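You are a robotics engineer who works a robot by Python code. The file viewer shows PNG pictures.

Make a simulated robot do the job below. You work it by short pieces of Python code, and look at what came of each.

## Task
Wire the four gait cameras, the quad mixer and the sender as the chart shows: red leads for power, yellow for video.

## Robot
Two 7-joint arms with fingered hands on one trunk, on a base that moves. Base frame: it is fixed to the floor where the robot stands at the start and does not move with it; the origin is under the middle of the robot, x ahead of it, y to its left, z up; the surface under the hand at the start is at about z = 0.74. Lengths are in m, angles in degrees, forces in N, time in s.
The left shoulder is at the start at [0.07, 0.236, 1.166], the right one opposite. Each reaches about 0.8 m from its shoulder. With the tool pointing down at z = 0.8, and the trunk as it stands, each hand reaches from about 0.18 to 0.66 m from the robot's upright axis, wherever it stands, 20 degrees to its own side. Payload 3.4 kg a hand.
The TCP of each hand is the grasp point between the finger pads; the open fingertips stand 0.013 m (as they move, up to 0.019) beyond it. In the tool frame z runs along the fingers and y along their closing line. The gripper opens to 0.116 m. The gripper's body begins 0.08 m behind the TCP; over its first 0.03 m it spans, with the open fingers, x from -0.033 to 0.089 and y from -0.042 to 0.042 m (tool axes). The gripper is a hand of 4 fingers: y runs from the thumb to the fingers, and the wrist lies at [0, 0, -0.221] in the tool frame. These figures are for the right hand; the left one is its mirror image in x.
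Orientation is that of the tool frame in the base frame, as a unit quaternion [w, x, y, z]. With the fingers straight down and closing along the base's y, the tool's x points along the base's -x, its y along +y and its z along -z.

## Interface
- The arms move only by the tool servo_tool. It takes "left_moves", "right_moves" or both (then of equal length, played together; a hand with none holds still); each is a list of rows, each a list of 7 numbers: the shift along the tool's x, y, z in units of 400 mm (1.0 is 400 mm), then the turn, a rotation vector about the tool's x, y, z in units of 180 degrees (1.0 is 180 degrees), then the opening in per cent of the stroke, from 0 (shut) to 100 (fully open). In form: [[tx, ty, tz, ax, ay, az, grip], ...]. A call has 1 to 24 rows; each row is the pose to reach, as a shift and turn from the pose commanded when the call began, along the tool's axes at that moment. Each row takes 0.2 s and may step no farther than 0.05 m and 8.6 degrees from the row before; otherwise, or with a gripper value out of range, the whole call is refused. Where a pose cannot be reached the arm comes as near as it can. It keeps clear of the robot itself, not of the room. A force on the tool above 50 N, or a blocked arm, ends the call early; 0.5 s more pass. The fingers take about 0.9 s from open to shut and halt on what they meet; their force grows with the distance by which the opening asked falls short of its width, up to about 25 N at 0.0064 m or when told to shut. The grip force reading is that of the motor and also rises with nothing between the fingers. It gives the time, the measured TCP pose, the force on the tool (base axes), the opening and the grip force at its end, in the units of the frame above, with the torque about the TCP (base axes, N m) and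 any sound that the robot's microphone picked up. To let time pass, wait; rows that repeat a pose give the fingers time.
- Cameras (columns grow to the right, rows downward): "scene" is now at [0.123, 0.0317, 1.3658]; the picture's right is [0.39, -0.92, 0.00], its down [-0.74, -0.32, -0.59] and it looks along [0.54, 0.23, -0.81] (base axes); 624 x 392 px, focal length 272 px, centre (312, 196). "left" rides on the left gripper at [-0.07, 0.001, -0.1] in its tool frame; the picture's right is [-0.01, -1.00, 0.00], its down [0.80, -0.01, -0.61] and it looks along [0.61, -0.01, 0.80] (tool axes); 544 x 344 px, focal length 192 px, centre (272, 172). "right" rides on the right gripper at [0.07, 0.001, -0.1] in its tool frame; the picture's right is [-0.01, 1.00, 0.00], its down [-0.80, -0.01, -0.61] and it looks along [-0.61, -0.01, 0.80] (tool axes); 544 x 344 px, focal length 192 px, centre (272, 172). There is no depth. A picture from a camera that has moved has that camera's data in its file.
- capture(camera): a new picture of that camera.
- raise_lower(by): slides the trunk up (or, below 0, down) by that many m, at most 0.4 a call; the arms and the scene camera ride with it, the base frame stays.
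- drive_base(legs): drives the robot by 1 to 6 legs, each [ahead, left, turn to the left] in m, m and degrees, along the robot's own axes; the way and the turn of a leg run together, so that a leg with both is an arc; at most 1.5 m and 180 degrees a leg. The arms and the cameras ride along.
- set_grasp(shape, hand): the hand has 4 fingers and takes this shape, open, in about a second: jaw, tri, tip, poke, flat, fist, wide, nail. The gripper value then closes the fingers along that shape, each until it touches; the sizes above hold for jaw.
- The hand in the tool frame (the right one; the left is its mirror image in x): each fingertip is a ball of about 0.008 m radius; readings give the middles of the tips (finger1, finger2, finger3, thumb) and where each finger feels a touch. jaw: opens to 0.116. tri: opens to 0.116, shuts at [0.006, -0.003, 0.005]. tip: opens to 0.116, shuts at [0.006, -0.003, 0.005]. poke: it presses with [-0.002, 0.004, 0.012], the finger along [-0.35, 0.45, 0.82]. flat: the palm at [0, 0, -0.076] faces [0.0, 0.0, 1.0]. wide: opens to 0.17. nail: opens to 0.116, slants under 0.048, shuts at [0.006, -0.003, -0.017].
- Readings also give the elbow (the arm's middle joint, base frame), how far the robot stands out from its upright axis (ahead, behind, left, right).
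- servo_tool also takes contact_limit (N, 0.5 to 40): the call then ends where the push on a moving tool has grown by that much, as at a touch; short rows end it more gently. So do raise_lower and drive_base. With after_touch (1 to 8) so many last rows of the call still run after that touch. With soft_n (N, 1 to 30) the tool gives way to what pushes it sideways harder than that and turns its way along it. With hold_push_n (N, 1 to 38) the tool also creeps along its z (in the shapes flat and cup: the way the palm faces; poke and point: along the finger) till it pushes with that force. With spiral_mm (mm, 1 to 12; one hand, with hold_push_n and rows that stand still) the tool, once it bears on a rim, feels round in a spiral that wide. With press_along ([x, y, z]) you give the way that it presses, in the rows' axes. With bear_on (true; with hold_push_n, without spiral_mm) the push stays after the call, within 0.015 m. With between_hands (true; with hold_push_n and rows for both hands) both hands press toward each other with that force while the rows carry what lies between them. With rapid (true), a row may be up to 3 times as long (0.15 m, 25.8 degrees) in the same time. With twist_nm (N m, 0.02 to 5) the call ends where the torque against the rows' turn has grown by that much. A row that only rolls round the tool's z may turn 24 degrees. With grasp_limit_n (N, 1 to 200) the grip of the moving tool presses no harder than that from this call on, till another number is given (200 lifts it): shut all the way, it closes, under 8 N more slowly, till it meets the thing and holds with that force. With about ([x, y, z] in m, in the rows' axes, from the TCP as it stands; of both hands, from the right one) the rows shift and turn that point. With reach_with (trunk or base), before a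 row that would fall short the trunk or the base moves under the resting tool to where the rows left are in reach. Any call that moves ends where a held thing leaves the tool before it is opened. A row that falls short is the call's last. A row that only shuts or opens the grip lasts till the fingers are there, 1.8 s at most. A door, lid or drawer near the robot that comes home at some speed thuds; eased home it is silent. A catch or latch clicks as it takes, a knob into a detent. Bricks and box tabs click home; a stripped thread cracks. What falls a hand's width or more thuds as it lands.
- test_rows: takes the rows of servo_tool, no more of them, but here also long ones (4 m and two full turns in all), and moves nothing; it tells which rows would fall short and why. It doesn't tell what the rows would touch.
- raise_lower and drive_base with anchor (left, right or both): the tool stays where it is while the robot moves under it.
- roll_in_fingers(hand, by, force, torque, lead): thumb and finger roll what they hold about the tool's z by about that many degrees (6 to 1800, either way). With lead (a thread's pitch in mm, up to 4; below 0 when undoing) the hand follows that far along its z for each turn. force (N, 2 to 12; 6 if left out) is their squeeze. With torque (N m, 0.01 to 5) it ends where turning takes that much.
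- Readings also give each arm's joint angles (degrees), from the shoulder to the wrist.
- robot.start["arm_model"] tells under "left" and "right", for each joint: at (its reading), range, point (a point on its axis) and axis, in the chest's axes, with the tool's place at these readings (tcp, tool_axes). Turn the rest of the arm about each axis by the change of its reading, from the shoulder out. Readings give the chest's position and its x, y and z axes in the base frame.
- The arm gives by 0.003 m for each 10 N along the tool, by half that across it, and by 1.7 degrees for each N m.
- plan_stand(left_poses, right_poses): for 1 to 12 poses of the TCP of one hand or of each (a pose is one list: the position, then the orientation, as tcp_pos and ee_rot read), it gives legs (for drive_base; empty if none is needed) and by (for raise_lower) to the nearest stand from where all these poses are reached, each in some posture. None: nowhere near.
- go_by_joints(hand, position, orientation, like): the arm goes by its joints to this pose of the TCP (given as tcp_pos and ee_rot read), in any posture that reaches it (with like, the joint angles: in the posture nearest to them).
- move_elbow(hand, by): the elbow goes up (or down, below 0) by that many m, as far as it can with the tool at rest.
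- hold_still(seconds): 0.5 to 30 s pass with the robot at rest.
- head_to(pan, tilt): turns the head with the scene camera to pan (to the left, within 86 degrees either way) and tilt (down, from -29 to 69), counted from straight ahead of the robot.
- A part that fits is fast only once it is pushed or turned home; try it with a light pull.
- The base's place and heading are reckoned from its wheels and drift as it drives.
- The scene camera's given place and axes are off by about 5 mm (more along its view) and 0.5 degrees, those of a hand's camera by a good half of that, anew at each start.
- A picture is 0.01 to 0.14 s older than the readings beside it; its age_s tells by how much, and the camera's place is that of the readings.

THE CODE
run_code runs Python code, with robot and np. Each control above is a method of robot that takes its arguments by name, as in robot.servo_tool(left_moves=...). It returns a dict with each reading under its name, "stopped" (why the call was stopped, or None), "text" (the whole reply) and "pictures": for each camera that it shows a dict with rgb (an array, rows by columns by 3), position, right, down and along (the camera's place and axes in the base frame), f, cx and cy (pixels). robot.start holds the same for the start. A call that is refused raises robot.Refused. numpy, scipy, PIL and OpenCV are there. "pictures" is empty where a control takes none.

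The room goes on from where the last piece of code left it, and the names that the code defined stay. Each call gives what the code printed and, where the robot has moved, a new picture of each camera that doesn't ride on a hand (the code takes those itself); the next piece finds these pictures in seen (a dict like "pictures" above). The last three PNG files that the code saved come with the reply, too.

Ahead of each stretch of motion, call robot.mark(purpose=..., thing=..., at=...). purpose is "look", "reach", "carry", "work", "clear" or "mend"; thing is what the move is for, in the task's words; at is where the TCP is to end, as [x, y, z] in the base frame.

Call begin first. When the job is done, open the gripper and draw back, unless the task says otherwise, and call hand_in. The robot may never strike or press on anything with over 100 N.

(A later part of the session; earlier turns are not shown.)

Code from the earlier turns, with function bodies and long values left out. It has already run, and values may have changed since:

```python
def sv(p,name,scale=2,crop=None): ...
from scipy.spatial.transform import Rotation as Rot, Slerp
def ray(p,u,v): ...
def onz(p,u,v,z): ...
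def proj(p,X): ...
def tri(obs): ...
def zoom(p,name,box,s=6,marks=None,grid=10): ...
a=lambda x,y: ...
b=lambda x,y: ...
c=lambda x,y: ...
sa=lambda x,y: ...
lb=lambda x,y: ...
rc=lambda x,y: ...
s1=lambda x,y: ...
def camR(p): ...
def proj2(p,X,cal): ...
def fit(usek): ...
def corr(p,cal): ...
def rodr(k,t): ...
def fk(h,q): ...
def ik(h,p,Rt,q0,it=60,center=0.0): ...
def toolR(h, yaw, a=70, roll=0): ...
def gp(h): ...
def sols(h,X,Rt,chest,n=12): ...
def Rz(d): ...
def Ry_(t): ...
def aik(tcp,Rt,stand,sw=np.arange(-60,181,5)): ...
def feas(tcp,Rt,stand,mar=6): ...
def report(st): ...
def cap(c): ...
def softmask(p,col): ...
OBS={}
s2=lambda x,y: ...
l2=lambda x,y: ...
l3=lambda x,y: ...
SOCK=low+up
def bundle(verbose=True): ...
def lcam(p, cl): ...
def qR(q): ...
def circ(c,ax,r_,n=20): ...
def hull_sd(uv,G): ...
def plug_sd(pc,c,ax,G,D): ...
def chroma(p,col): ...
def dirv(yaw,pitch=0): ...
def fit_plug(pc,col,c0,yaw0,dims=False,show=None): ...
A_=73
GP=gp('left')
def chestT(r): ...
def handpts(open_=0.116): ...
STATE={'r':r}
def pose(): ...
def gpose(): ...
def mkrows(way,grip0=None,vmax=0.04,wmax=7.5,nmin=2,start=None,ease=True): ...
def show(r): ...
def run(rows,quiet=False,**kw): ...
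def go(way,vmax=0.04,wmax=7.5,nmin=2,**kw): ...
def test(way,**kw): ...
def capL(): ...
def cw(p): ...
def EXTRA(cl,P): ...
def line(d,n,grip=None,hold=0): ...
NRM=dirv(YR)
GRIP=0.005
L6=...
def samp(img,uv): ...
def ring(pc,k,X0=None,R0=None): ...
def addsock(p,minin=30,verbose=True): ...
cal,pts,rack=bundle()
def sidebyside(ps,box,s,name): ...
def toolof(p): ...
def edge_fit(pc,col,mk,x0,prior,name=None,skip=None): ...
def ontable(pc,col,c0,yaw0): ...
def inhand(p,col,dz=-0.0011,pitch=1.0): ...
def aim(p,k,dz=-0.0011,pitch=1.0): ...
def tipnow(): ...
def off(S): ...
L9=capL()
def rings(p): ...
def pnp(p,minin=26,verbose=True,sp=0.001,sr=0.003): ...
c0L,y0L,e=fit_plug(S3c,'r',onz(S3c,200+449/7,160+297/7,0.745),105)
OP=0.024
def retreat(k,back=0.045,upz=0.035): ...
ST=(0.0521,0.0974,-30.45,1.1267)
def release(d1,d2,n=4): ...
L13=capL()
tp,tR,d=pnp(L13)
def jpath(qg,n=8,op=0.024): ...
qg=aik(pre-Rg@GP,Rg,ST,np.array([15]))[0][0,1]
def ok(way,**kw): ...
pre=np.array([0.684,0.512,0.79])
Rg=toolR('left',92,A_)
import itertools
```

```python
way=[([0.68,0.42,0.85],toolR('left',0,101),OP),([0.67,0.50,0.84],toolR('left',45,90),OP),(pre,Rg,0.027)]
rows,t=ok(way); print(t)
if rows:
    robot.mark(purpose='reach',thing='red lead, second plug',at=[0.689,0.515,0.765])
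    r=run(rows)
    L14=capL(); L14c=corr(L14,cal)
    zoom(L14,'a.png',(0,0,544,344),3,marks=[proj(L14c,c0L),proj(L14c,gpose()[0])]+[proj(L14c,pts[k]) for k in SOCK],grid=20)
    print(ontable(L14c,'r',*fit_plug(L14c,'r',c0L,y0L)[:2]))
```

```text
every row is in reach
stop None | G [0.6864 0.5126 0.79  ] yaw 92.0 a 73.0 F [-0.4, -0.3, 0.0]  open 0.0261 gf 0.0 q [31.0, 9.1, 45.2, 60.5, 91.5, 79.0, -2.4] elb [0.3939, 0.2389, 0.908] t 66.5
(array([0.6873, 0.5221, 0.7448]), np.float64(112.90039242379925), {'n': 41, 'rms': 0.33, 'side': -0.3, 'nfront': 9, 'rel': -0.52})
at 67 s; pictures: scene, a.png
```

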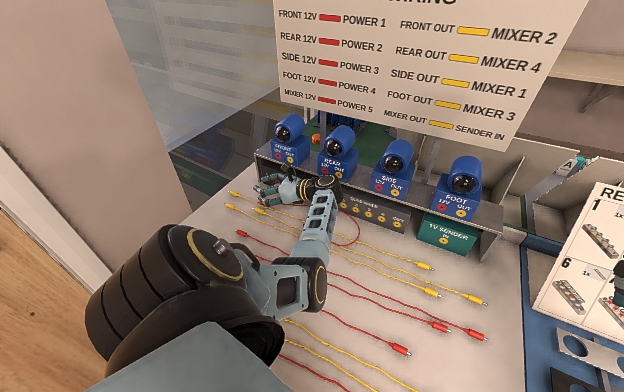

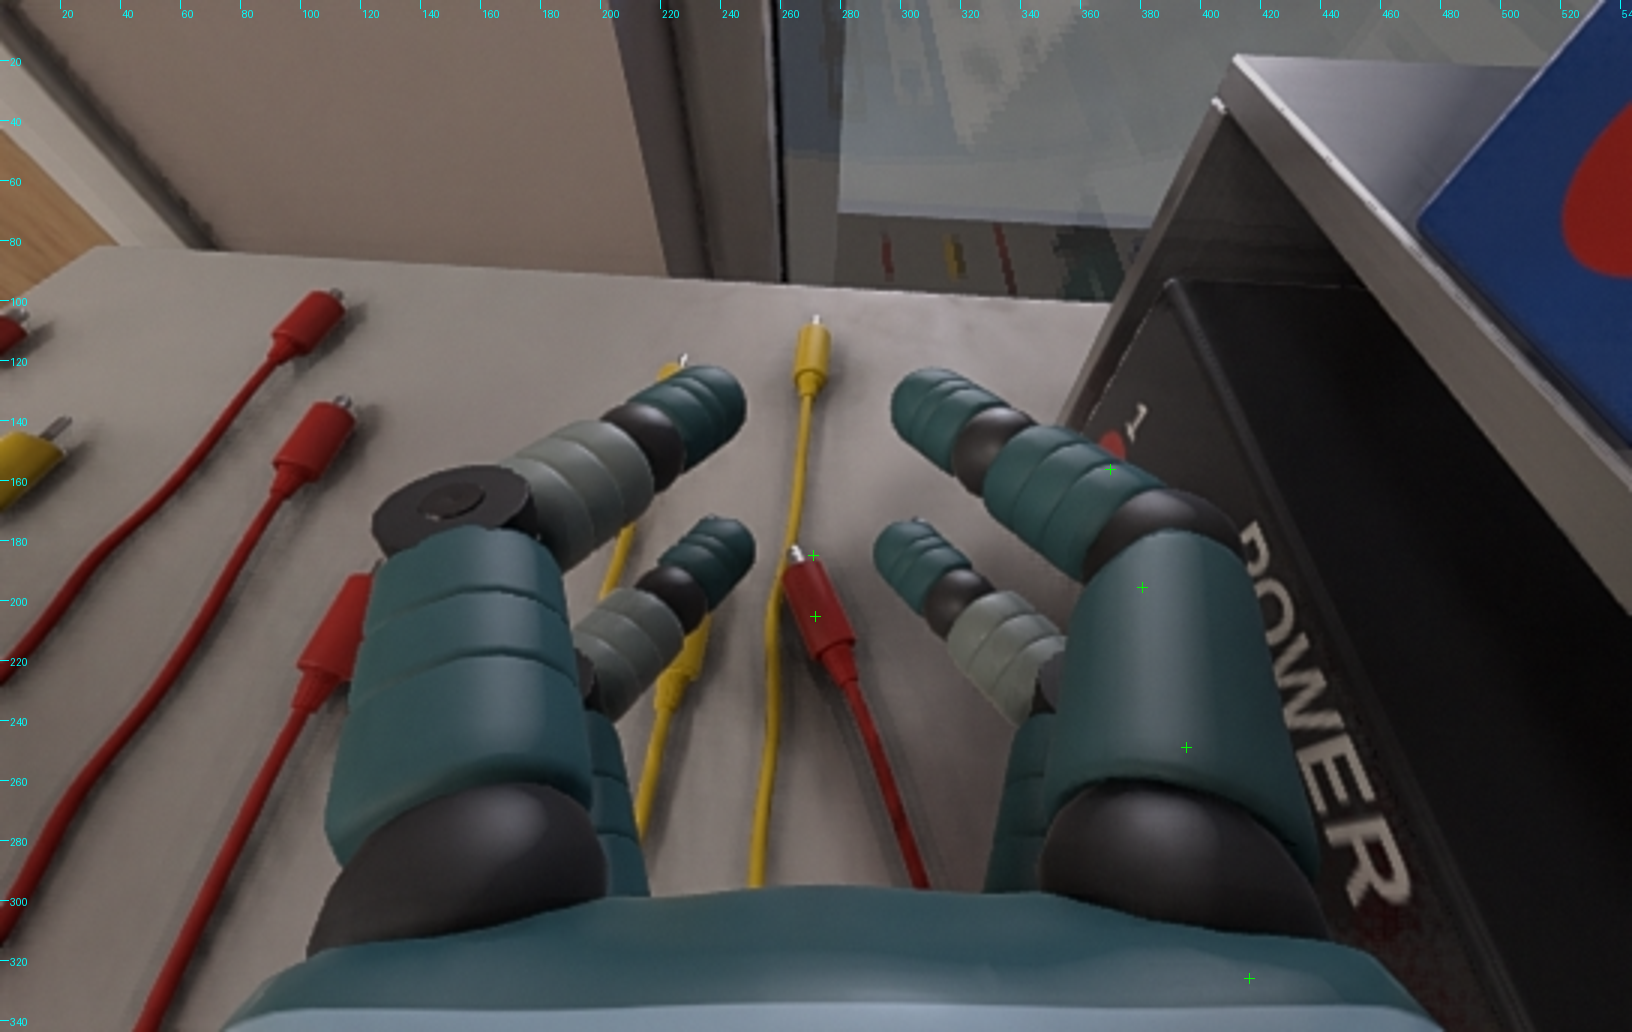

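```python
d9=pnp(L9,27,False)[2]; d13=pnp(L13,27,False)[2]
for (v9,v13) in [(20.7,65.7),(42.7,76.3)]:
    A=[];bb=[]
    for dd,v in((d9,v9),(d13,v13)):
        o,dr=ray(dd,272,v); o2=np.array([(o-pts['M12'])@NRM,o[2]]); d2=np.array([dr@NRM,dr[2]]); n=np.array([-d2[1],d2[0]]); A.append(n);bb.append(n@o2)
    print(np.linalg.solve(A,bb))
addsock(L13,40,False)
OBS['M12']=[o for o in OBS['M12'] if o[0] is not L13]
cal,pts,rack=bundle()
YR=np.degrees(np.arctan(rack[2])); NRM=dirv(YR); ey=dirv(YR+90); print(YR)
sl=np.array([pts[k]@ey for k in SOCK]); print(np.round((sl-sl[5])*1000,1))
S4=cap('scene'); S4c=corr(S4,cal); w=pose()[0]-pose()[1][:,2]*0.2215
zoom(S4,'a.png',(230,130,400,270),8,marks=list(proj(S4c,circ(w,pose()[1][:,0],0.045)-pose()[1][:,0]*0.045)))
```

```text
[0.004  0.8559]
[-0.0042  0.8514]
cost 64.8401825425084 438 odo [-0.0018 -0.0016 -0.012 ] rack [ 0.7384  0.7583 -0.0531  0.7695  0.8781 -0.0004] 
sd [0.0004 0.0004 0.0011 0.0006 0.0005 0.0004] 
 {'scene': array([ 0.0008,  0.0001, -0.0004,  0.0073,  0.0045,  0.0031,  0.    ,  0.    ]), 'left': array([-0.0007, -0.002 ,  0.0047, -0.0023,  0.005 , -0.0019,  0.    ,  0.    ]), 'right': array([ 0.    , -0.0015,  0.0004,  0.002 , -0.0031, -0.0035,  0.    ,  0.    ])} 
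sd left [0.0002 0.0004 0.0005 0.0018 0.0011 0.001 ]
-3.0423846184104626
[ 236.4  196.1  155.8  115.5   75.3    0.   -45.1  -85.3 -125.5 -165.6 -210.8 -336.3  183.1  138.5   22.   -22.1 -138.5 -182.9 -298.7 -343.3]
at 67 s; pictures: a.png
```

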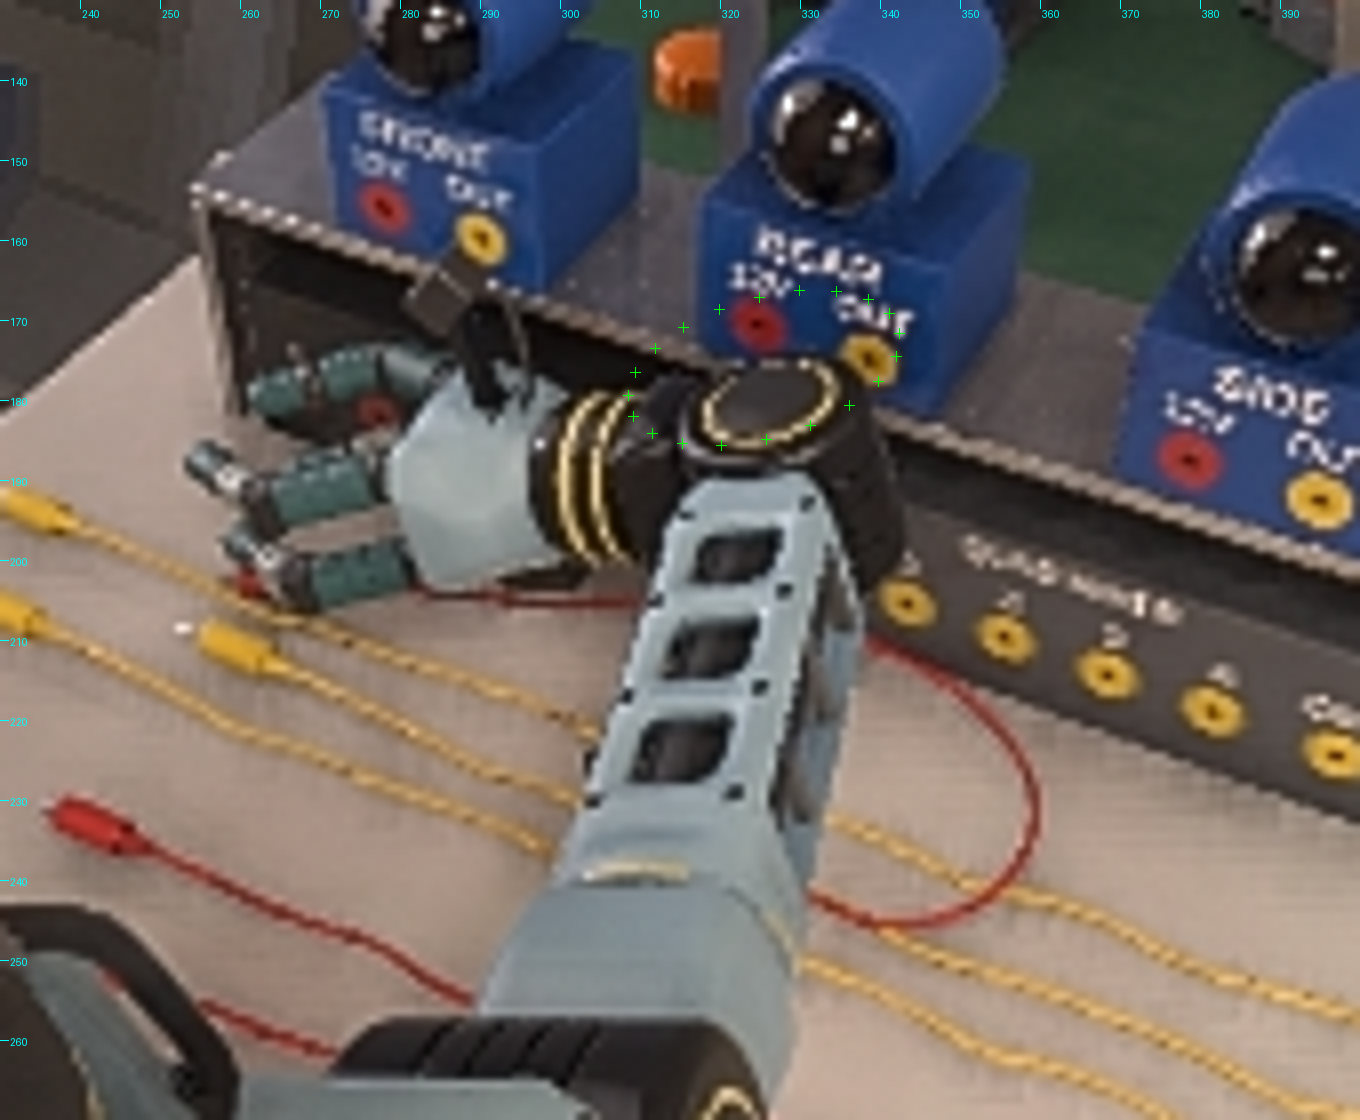

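```python
def rowsfrom(p,targets):
    """rows for G targets (X,R,opening) relative to the pose of picture p"""
    tp,tR=p if isinstance(p,tuple) else toolof(p)
    return [[float(v) for v in np.r_[tR.T@(np.array(X)-R@GP-tp)/0.4,Rot.from_matrix(tR.T@R).as_rotvec()/np.pi,o/0.00116]] for X,R,o in targets]
Rg=toolR('left',91.5,A_); print(toolof(L14)[0]+toolof(L14)[1]@GP)
T=[([0.687,0.517,0.778],Rg,0.023),([0.687,0.5195,0.765],Rg,0.022),([0.6875,0.520,0.757],Rg,0.022),([0.691,0.520,0.7535],Rg,0.022),([0.6955,0.5195,0.751],Rg,0.022),([0.699,0.519,0.749],Rg,0.022)]
T+=[([0.6995,0.519,z],Rg,0.022) for z in (0.7478,0.7468,0.7458,0.7448,0.7438)]
r=run(rowsfrom(L14,T),contact_limit=2)
L15=capL(); L15c=corr(L15,cal)
zoom(L15,'a.png',(160,100,390,300),6,marks=[proj(L15c,gpose()[0])],grid=20)
```

```text
[0.6868 0.5138 0.7881]
stop stopped in row 9 (left hand): the force on the tool changed by as much as was asked; the commanded pose now lies on the row's line, as far along as the tool got | G [0.6996 0.5173 0.7497] yaw 91.7 a 73.0 F [-1.7, 0.1, 1.6]  open 0.0231 gf 0.1 q [34.9, 14.7, 44.7, 42.6, 90.0, 77.7, 9.1] elb [0.4171, 0.2607, 0.9237] t 69.5
    stopped in row 9 (left hand) the force on the tool changed by as much as was asked; the commanded pose now lies on the row's line, as far along as the tool got
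at 69 s; pictures: scene, a.png
```

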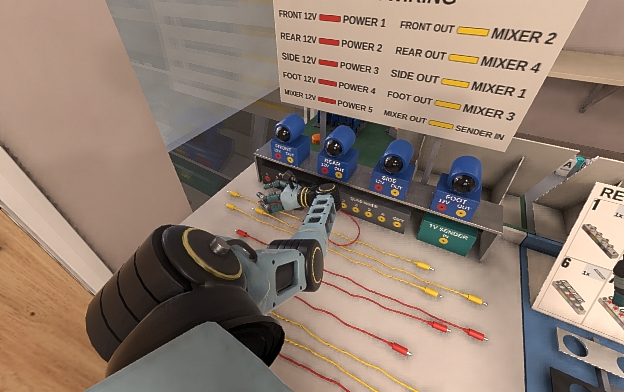

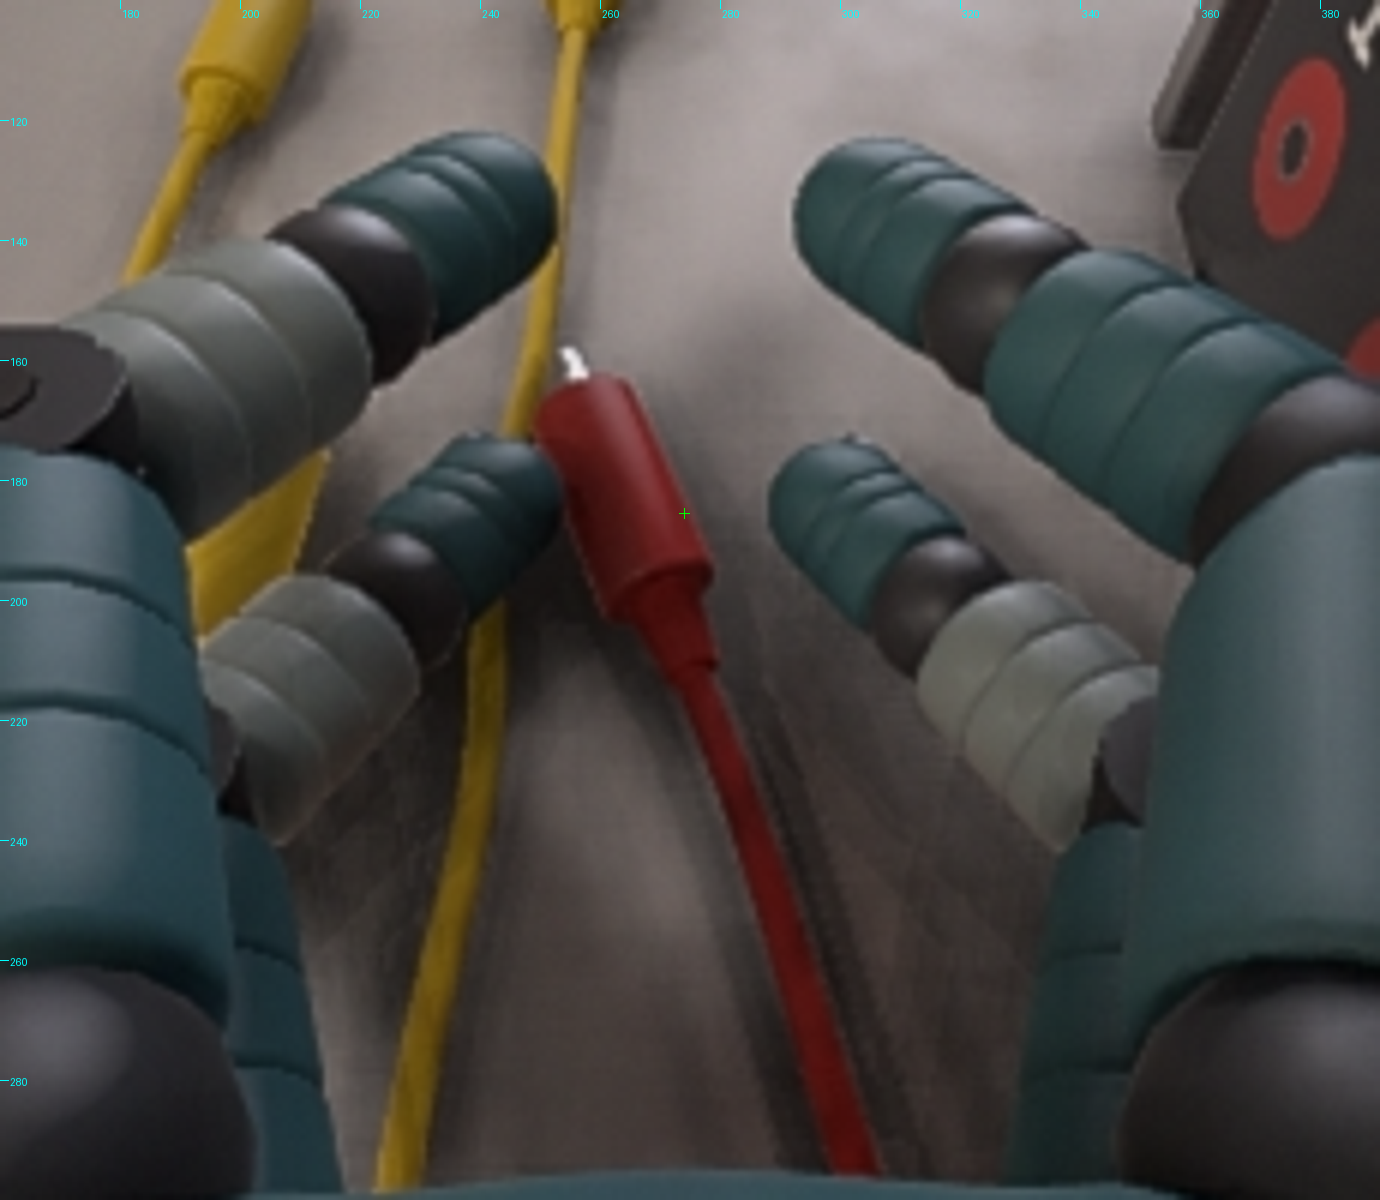

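```python
print(r['left_moment'],r['left_fingertips'])
rr=robot.capture(camera='left'); print({k:rr[k] for k in rr if k.startswith('left')})
print(toolof(L15)[0]+toolof(L15)[1]@GP)
print(ontable(L15c,'r',*fit_plug(L15c,'r',onz(L15c,264,183,0.745),112)[:2]))
for uv in [(575,50),(552,230),(538,350),(520,420),(487,640),(482,740),(445,950),(400,1180)]: print(onz(L15c,160+uv[0]/6,100+uv[1]/6,0.7404))
zoom(L15,'a.png',(0,0,544,344),3,grid=20)
S5=cap('scene'); zoom(S5,'b.png',(230,150,400,270),8)
```

```text
[0.01, 0.08, -0.02] [[-0.0193, 0.0187, 0.0041], [0.0191, 0.02, 0.0055], [0.0188, -0.0193, 0.0042], [-0.0192, -0.0189, 0.0042]]
{}
[0.698  0.5181 0.749 ]
(array([0.6918, 0.523 , 0.745 ]), np.float64(111.92543813694132), {'n': 36, 'rms': 0.34, 'side': -0.3, 'nfront': 9, 'rel': -0.48})
[0.6789 0.6145 0.7404]
[0.6788 0.5714 0.7404]
[0.679  0.5484 0.7404]
[0.6778 0.5364 0.7404]
[0.6774 0.505  0.7404]
[0.6783 0.4931 0.7404]
[0.6773 0.4717 0.7404]
[0.6761 0.4526 0.7404]
at 69 s; pictures: a.png, b.png
```

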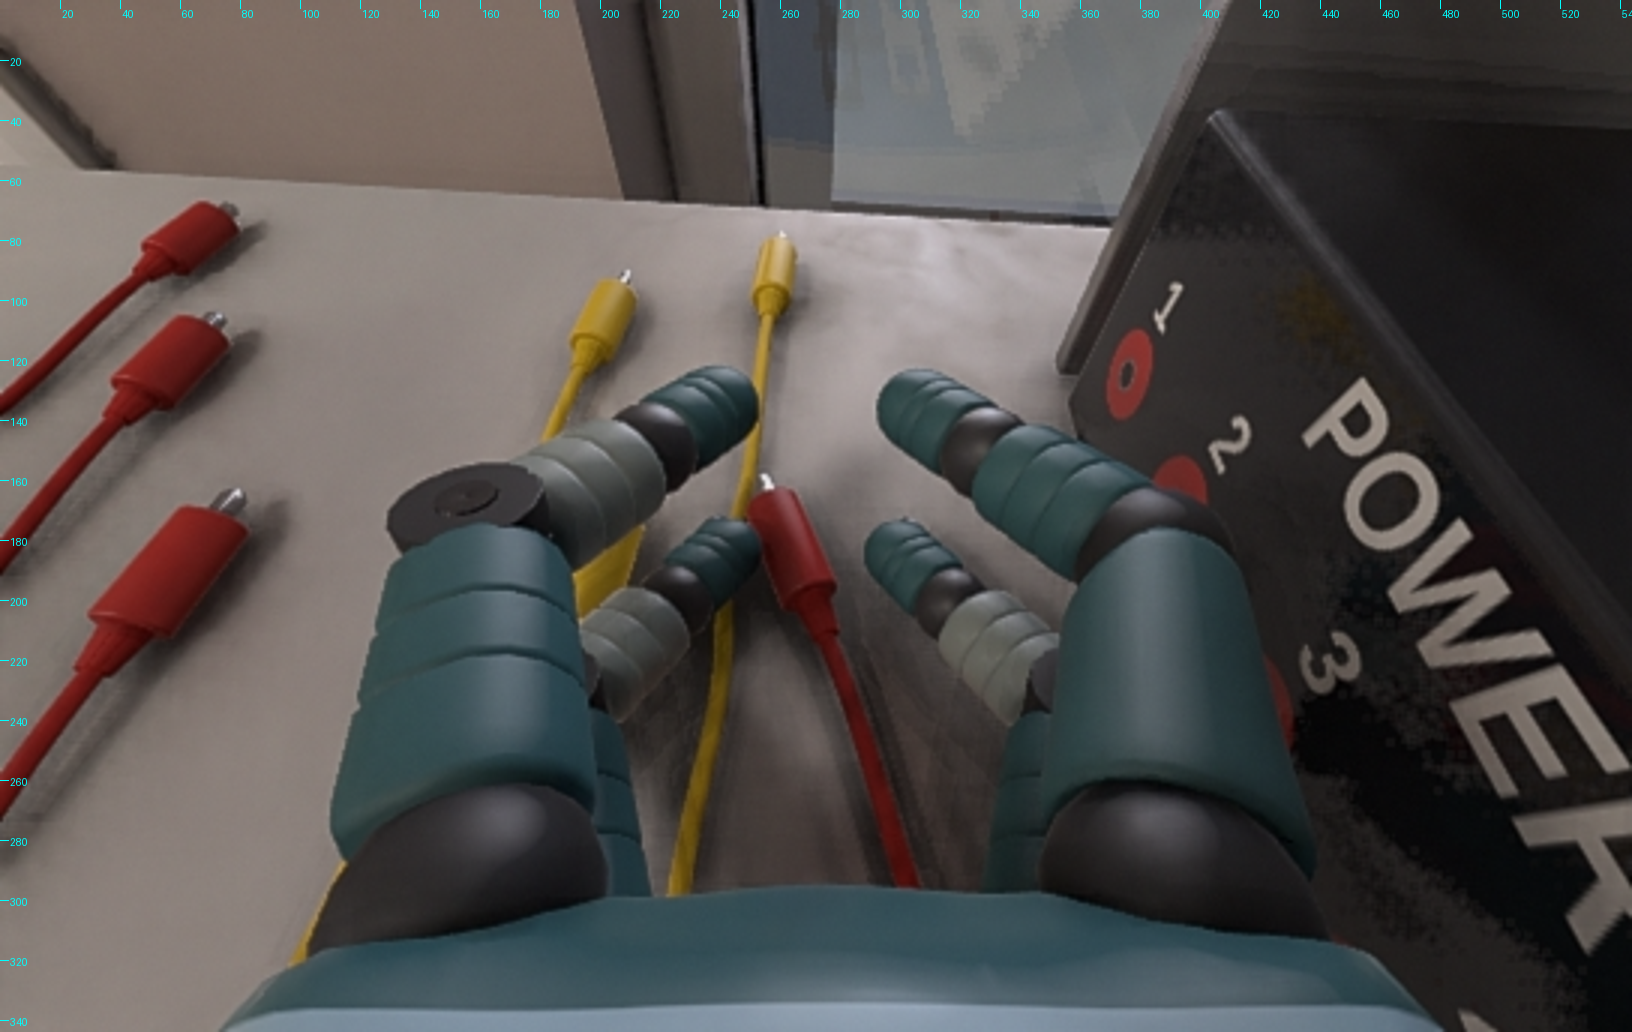

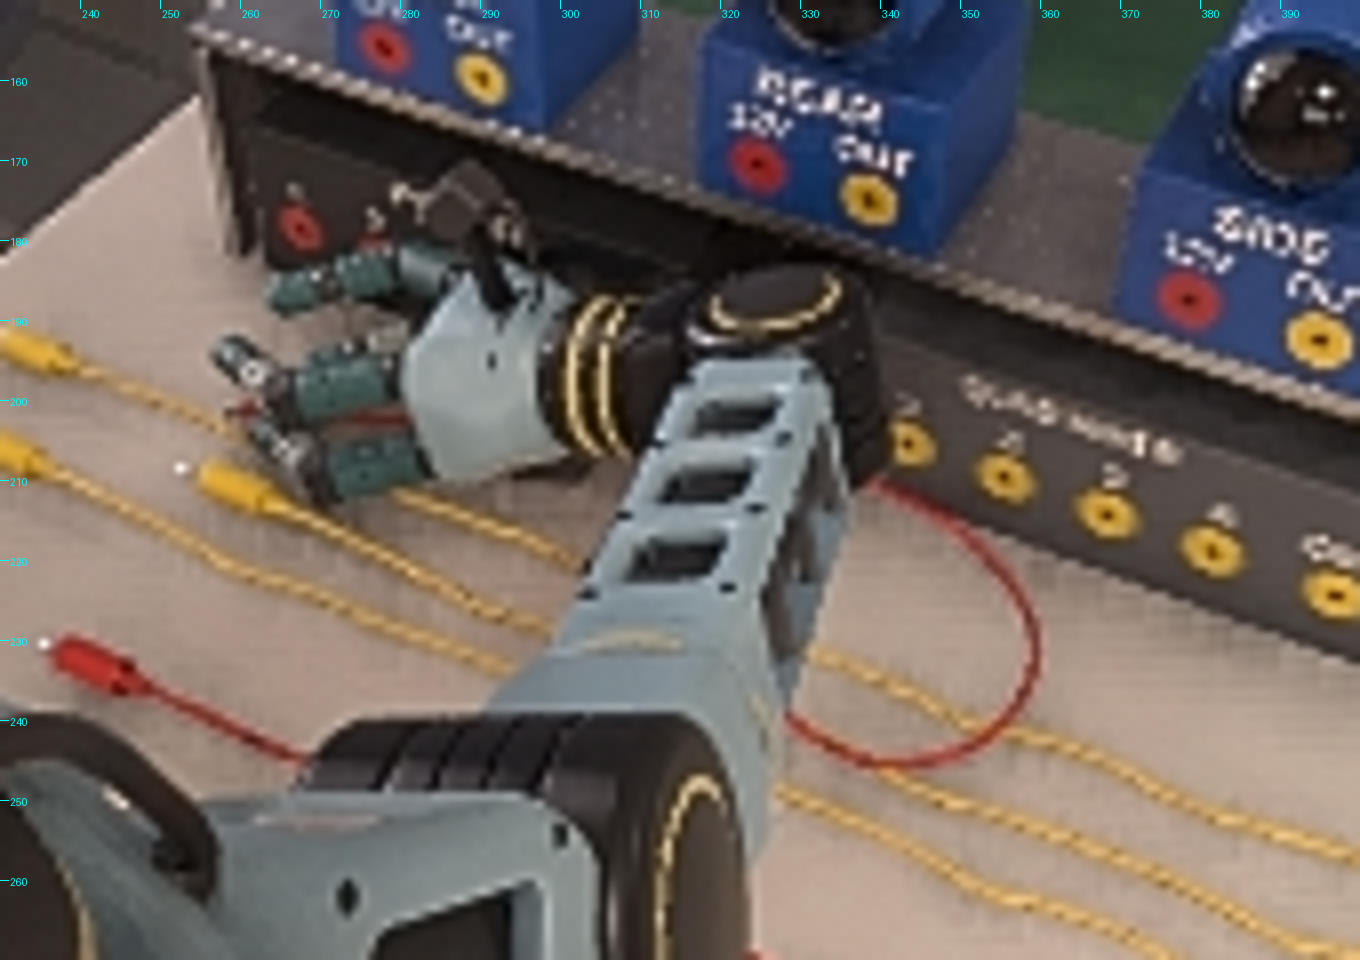

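```python
robot.mark(purpose='mend',thing='red lead, second plug',at=[0.704,0.518,0.765])
tp,tR=toolof(L15); G0=tp+tR@GP; Rg=toolR('left',90.5,A_)
r=run(rowsfrom(L15,[(G0+[0,0,0.0025],tR,0.0225),(G0+[0.003,0,0.0028],Rg,0.019),(G0+[0.0065,0,0.002],Rg,0.0175)]))
r=run(line([0,0,-0.008],8),contact_limit=2)
L16=capL(); L16c=corr(L16,cal); print(r['left_moment'],toolof(L16)[0]+toolof(L16)[1]@GP)
zoom(L16,'a.png',(160,100,390,300),6,marks=[proj(L16c,toolof(L16)[0]+toolof(L16)[1]@GP)],grid=20)
```

```text
stop None | G [0.7052 0.5184 0.7508] yaw 90.3 a 73.2 F [0.3, -0.4, 0.2]  open 0.0162 gf 0.1 q [34.8, 14.7, 44.5, 43.2, 90.1, 76.5, 8.2] elb [0.4156, 0.257, 0.9273] t 70.6
stop stopped in row 7 (left hand): the force on the tool changed by as much as was asked; the commanded pose now lies on the row's line, as far along as the tool got | G [0.706  0.5179 0.7464] yaw 90.3 a 72.9 F [-0.9, -0.7, 1.6]  open 0.0162 gf 0.2 q [35.4, 15.3, 44.4, 41.0, 89.8, 76.4, 9.5] elb [0.4183, 0.2587, 0.9263] t 72.8
    stopped in row 7 (left hand) the force on the tool changed by as much as was asked; the commanded pose now lies on the row's line, as far along as the tool got
[-0.06, 0.07, 0.01] [0.7059 0.5164 0.7464]
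at 73 s; pictures: scene, a.png
```

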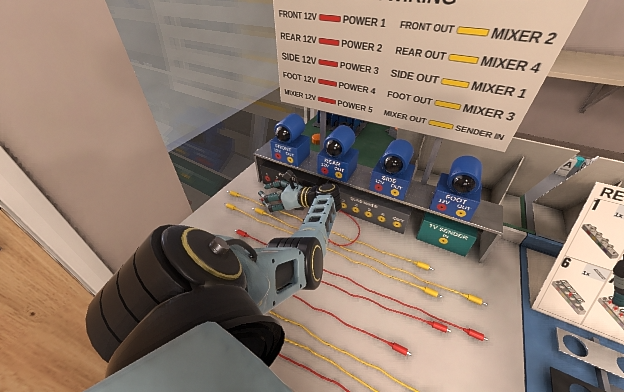

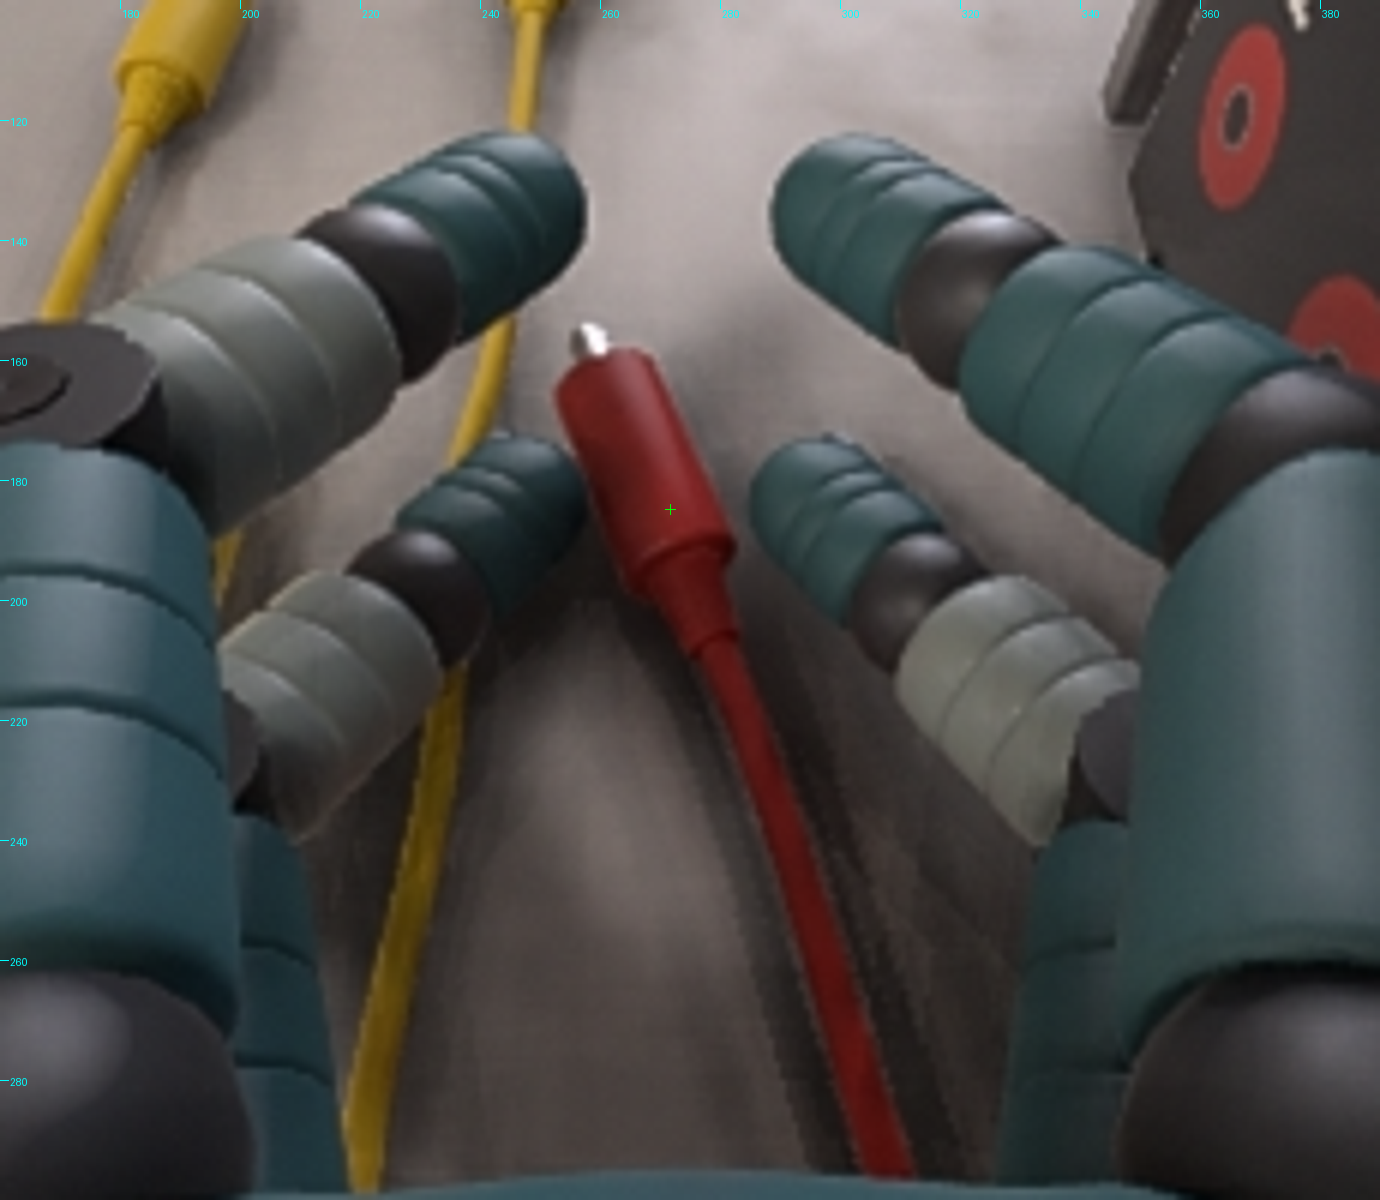

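```python
robot.mark(purpose='reach',thing='red lead, second plug',at=list(pose()[0]))
r=run([[0,0,0,0,0,0,GRIP/0.00116]])
L17=capL()
zoom(L17,'a.png',(160,100,390,300),6,grid=20)
print(r['left_fingertips'])
```

```text
stop None | G [0.7058 0.5178 0.7466] yaw 90.3 a 72.9 F [-0.9, -1.0, 3.0] [-0.72, -0.74, 2.28] open 0.0045 gf 0.0 q [35.4, 15.3, 44.4, 41.0, 89.8, 76.4, 9.5] elb [0.4183, 0.2587, 0.9263] t 73.8
    left_touch [None, [0.0191, 0.0087, 0.0068], [0.02, -0.0074, 0.0055], None]
[[-0.0192, 0.009, 0.0046], [0.019, 0.0147, 0.0065], [0.019, -0.0132, 0.0064], [-0.0185, -0.0102, 0.0047]]
at 74 s; pictures: scene, a.png
```

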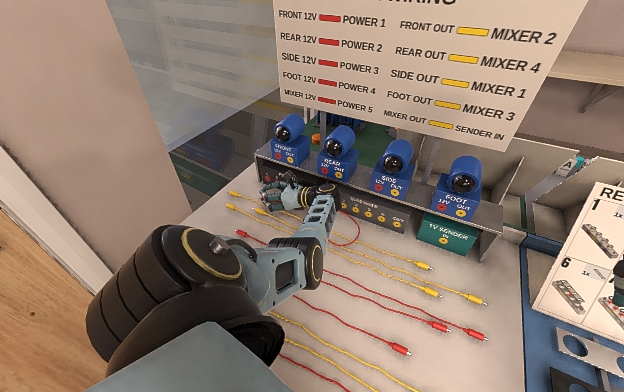

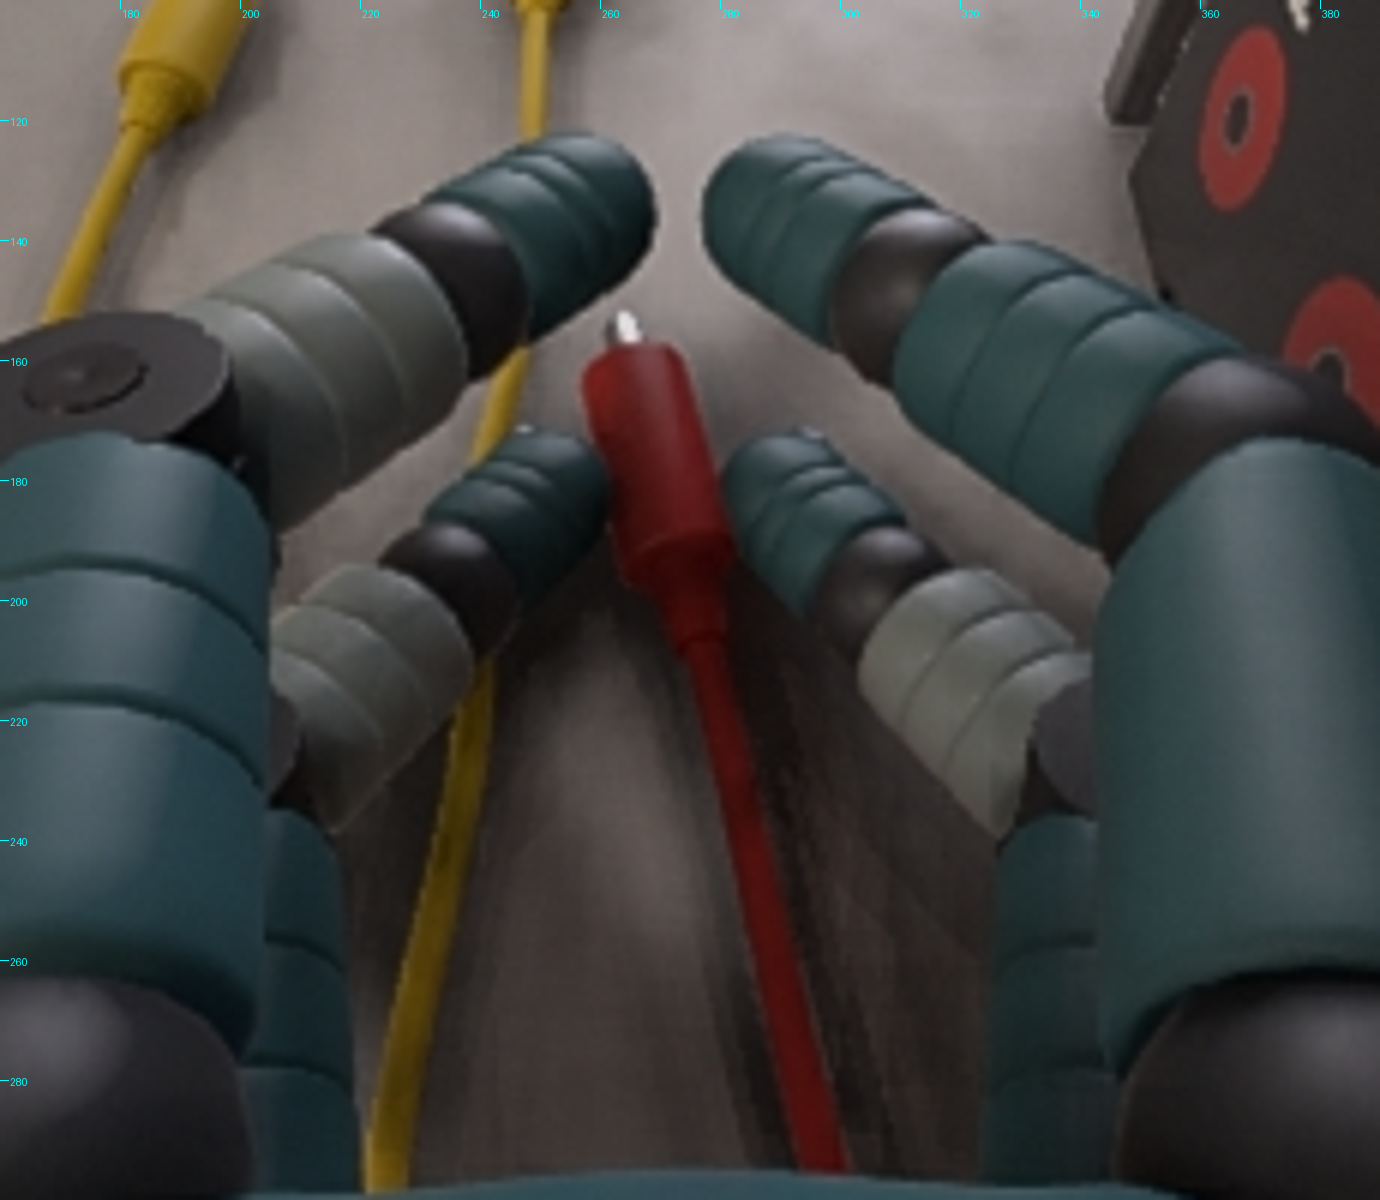

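```python
GRIP=0.0
r=run([[0,0,0,0,0,0,0]])
L17=capL()
zoom(L17,'a.png',(160,100,390,300),6,grid=20)
print(r['left_fingertips'])
```

```text
stop None | G [0.7058 0.5182 0.7465] yaw 90.3 a 72.9 F [-0.9, -1.3, 1.4] [-0.66, -0.52, 2.65] open 0.0 gf 25.1 q [35.4, 15.3, 44.4, 41.0, 89.8, 76.4, 9.5] elb [0.4183, 0.2587, 0.9263] t 75.0
    left_touch [None, [0.0195, 0.0073, 0.0067], [0.0194, -0.0067, 0.0047], None]
[[-0.0189, 0.0064, 0.0059], [0.0184, 0.0143, 0.0064], [0.0189, -0.0116, 0.0051], [-0.0192, -0.0042, 0.0057]]
at 75 s; pictures: scene, a.png
```

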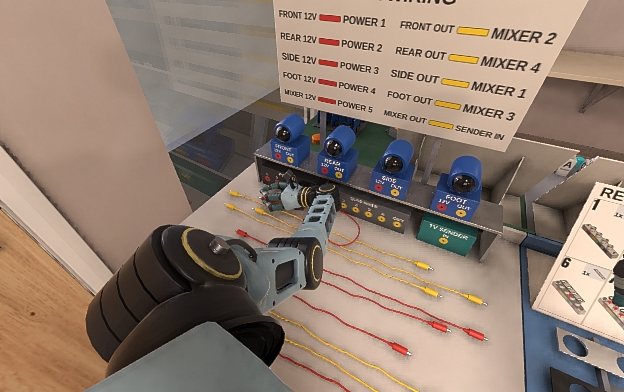

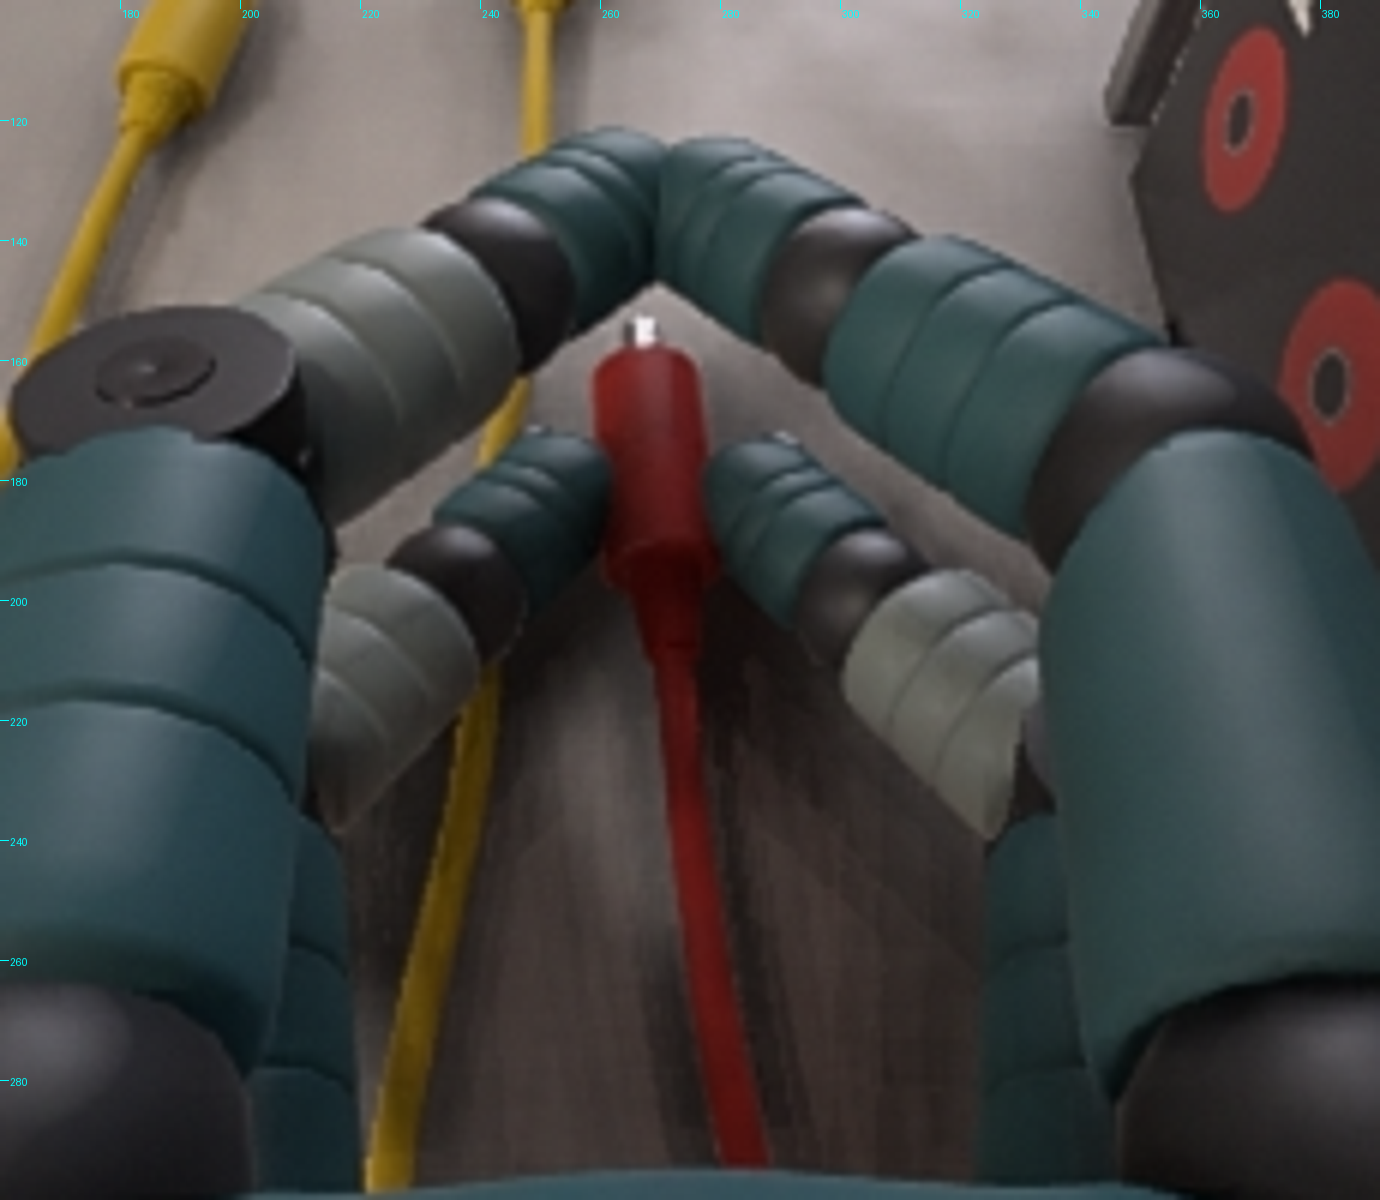

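```python
X,R=gpose(); tgt=pts['P5']-NRM*0.075+[0,0,0.001]
way=[(X+[-0.004,0,0.025],R,GRIP),([0.675,0.50,0.80],toolR('left',65,A_),GRIP),([0.665,0.43,0.795],toolR('left',15,A_),GRIP),(tgt,toolR('left',YR,A_),GRIP)]
rows,t=ok(way); print(t)
if rows:
    robot.mark(purpose='carry',thing='red lead to POWER 5',at=list(pts['P5']-NRM*0.021+[0,0,0.018]))
    r=run(rows); print(r['left_fingertips'])
    L18=capL(); L18c=corr(L18,cal)
    zoom(L18,'a.png',(0,0,544,344),3,marks=[proj(L18c,pts[k]) for k in SOCK],grid=20)
    sidebyside([L6,L17,L18],(252,145,292,220),13,'b.png')
```

```text
every row is in reach
stop None | G [0.6897 0.4015 0.772 ] yaw -3.3 a 73.1 F [0.5, 0.8, -0.3]  open 0.0 gf 24.7 q [-41.1, 29.0, 30.3, 105.3, 162.8, 10.9, -29.4] elb [0.1872, 0.4604, 0.9343] t 78.8
    left_touch [None, [0.0193, 0.0083, 0.0061], [0.0191, -0.0052, 0.0052], None]
[[-0.0189, 0.0064, 0.0059], [0.0189, 0.0131, 0.006], [0.0189, -0.0103, 0.0049], [-0.0194, -0.0045, 0.0041]]
at 79 s; pictures: scene, a.png, b.png
```

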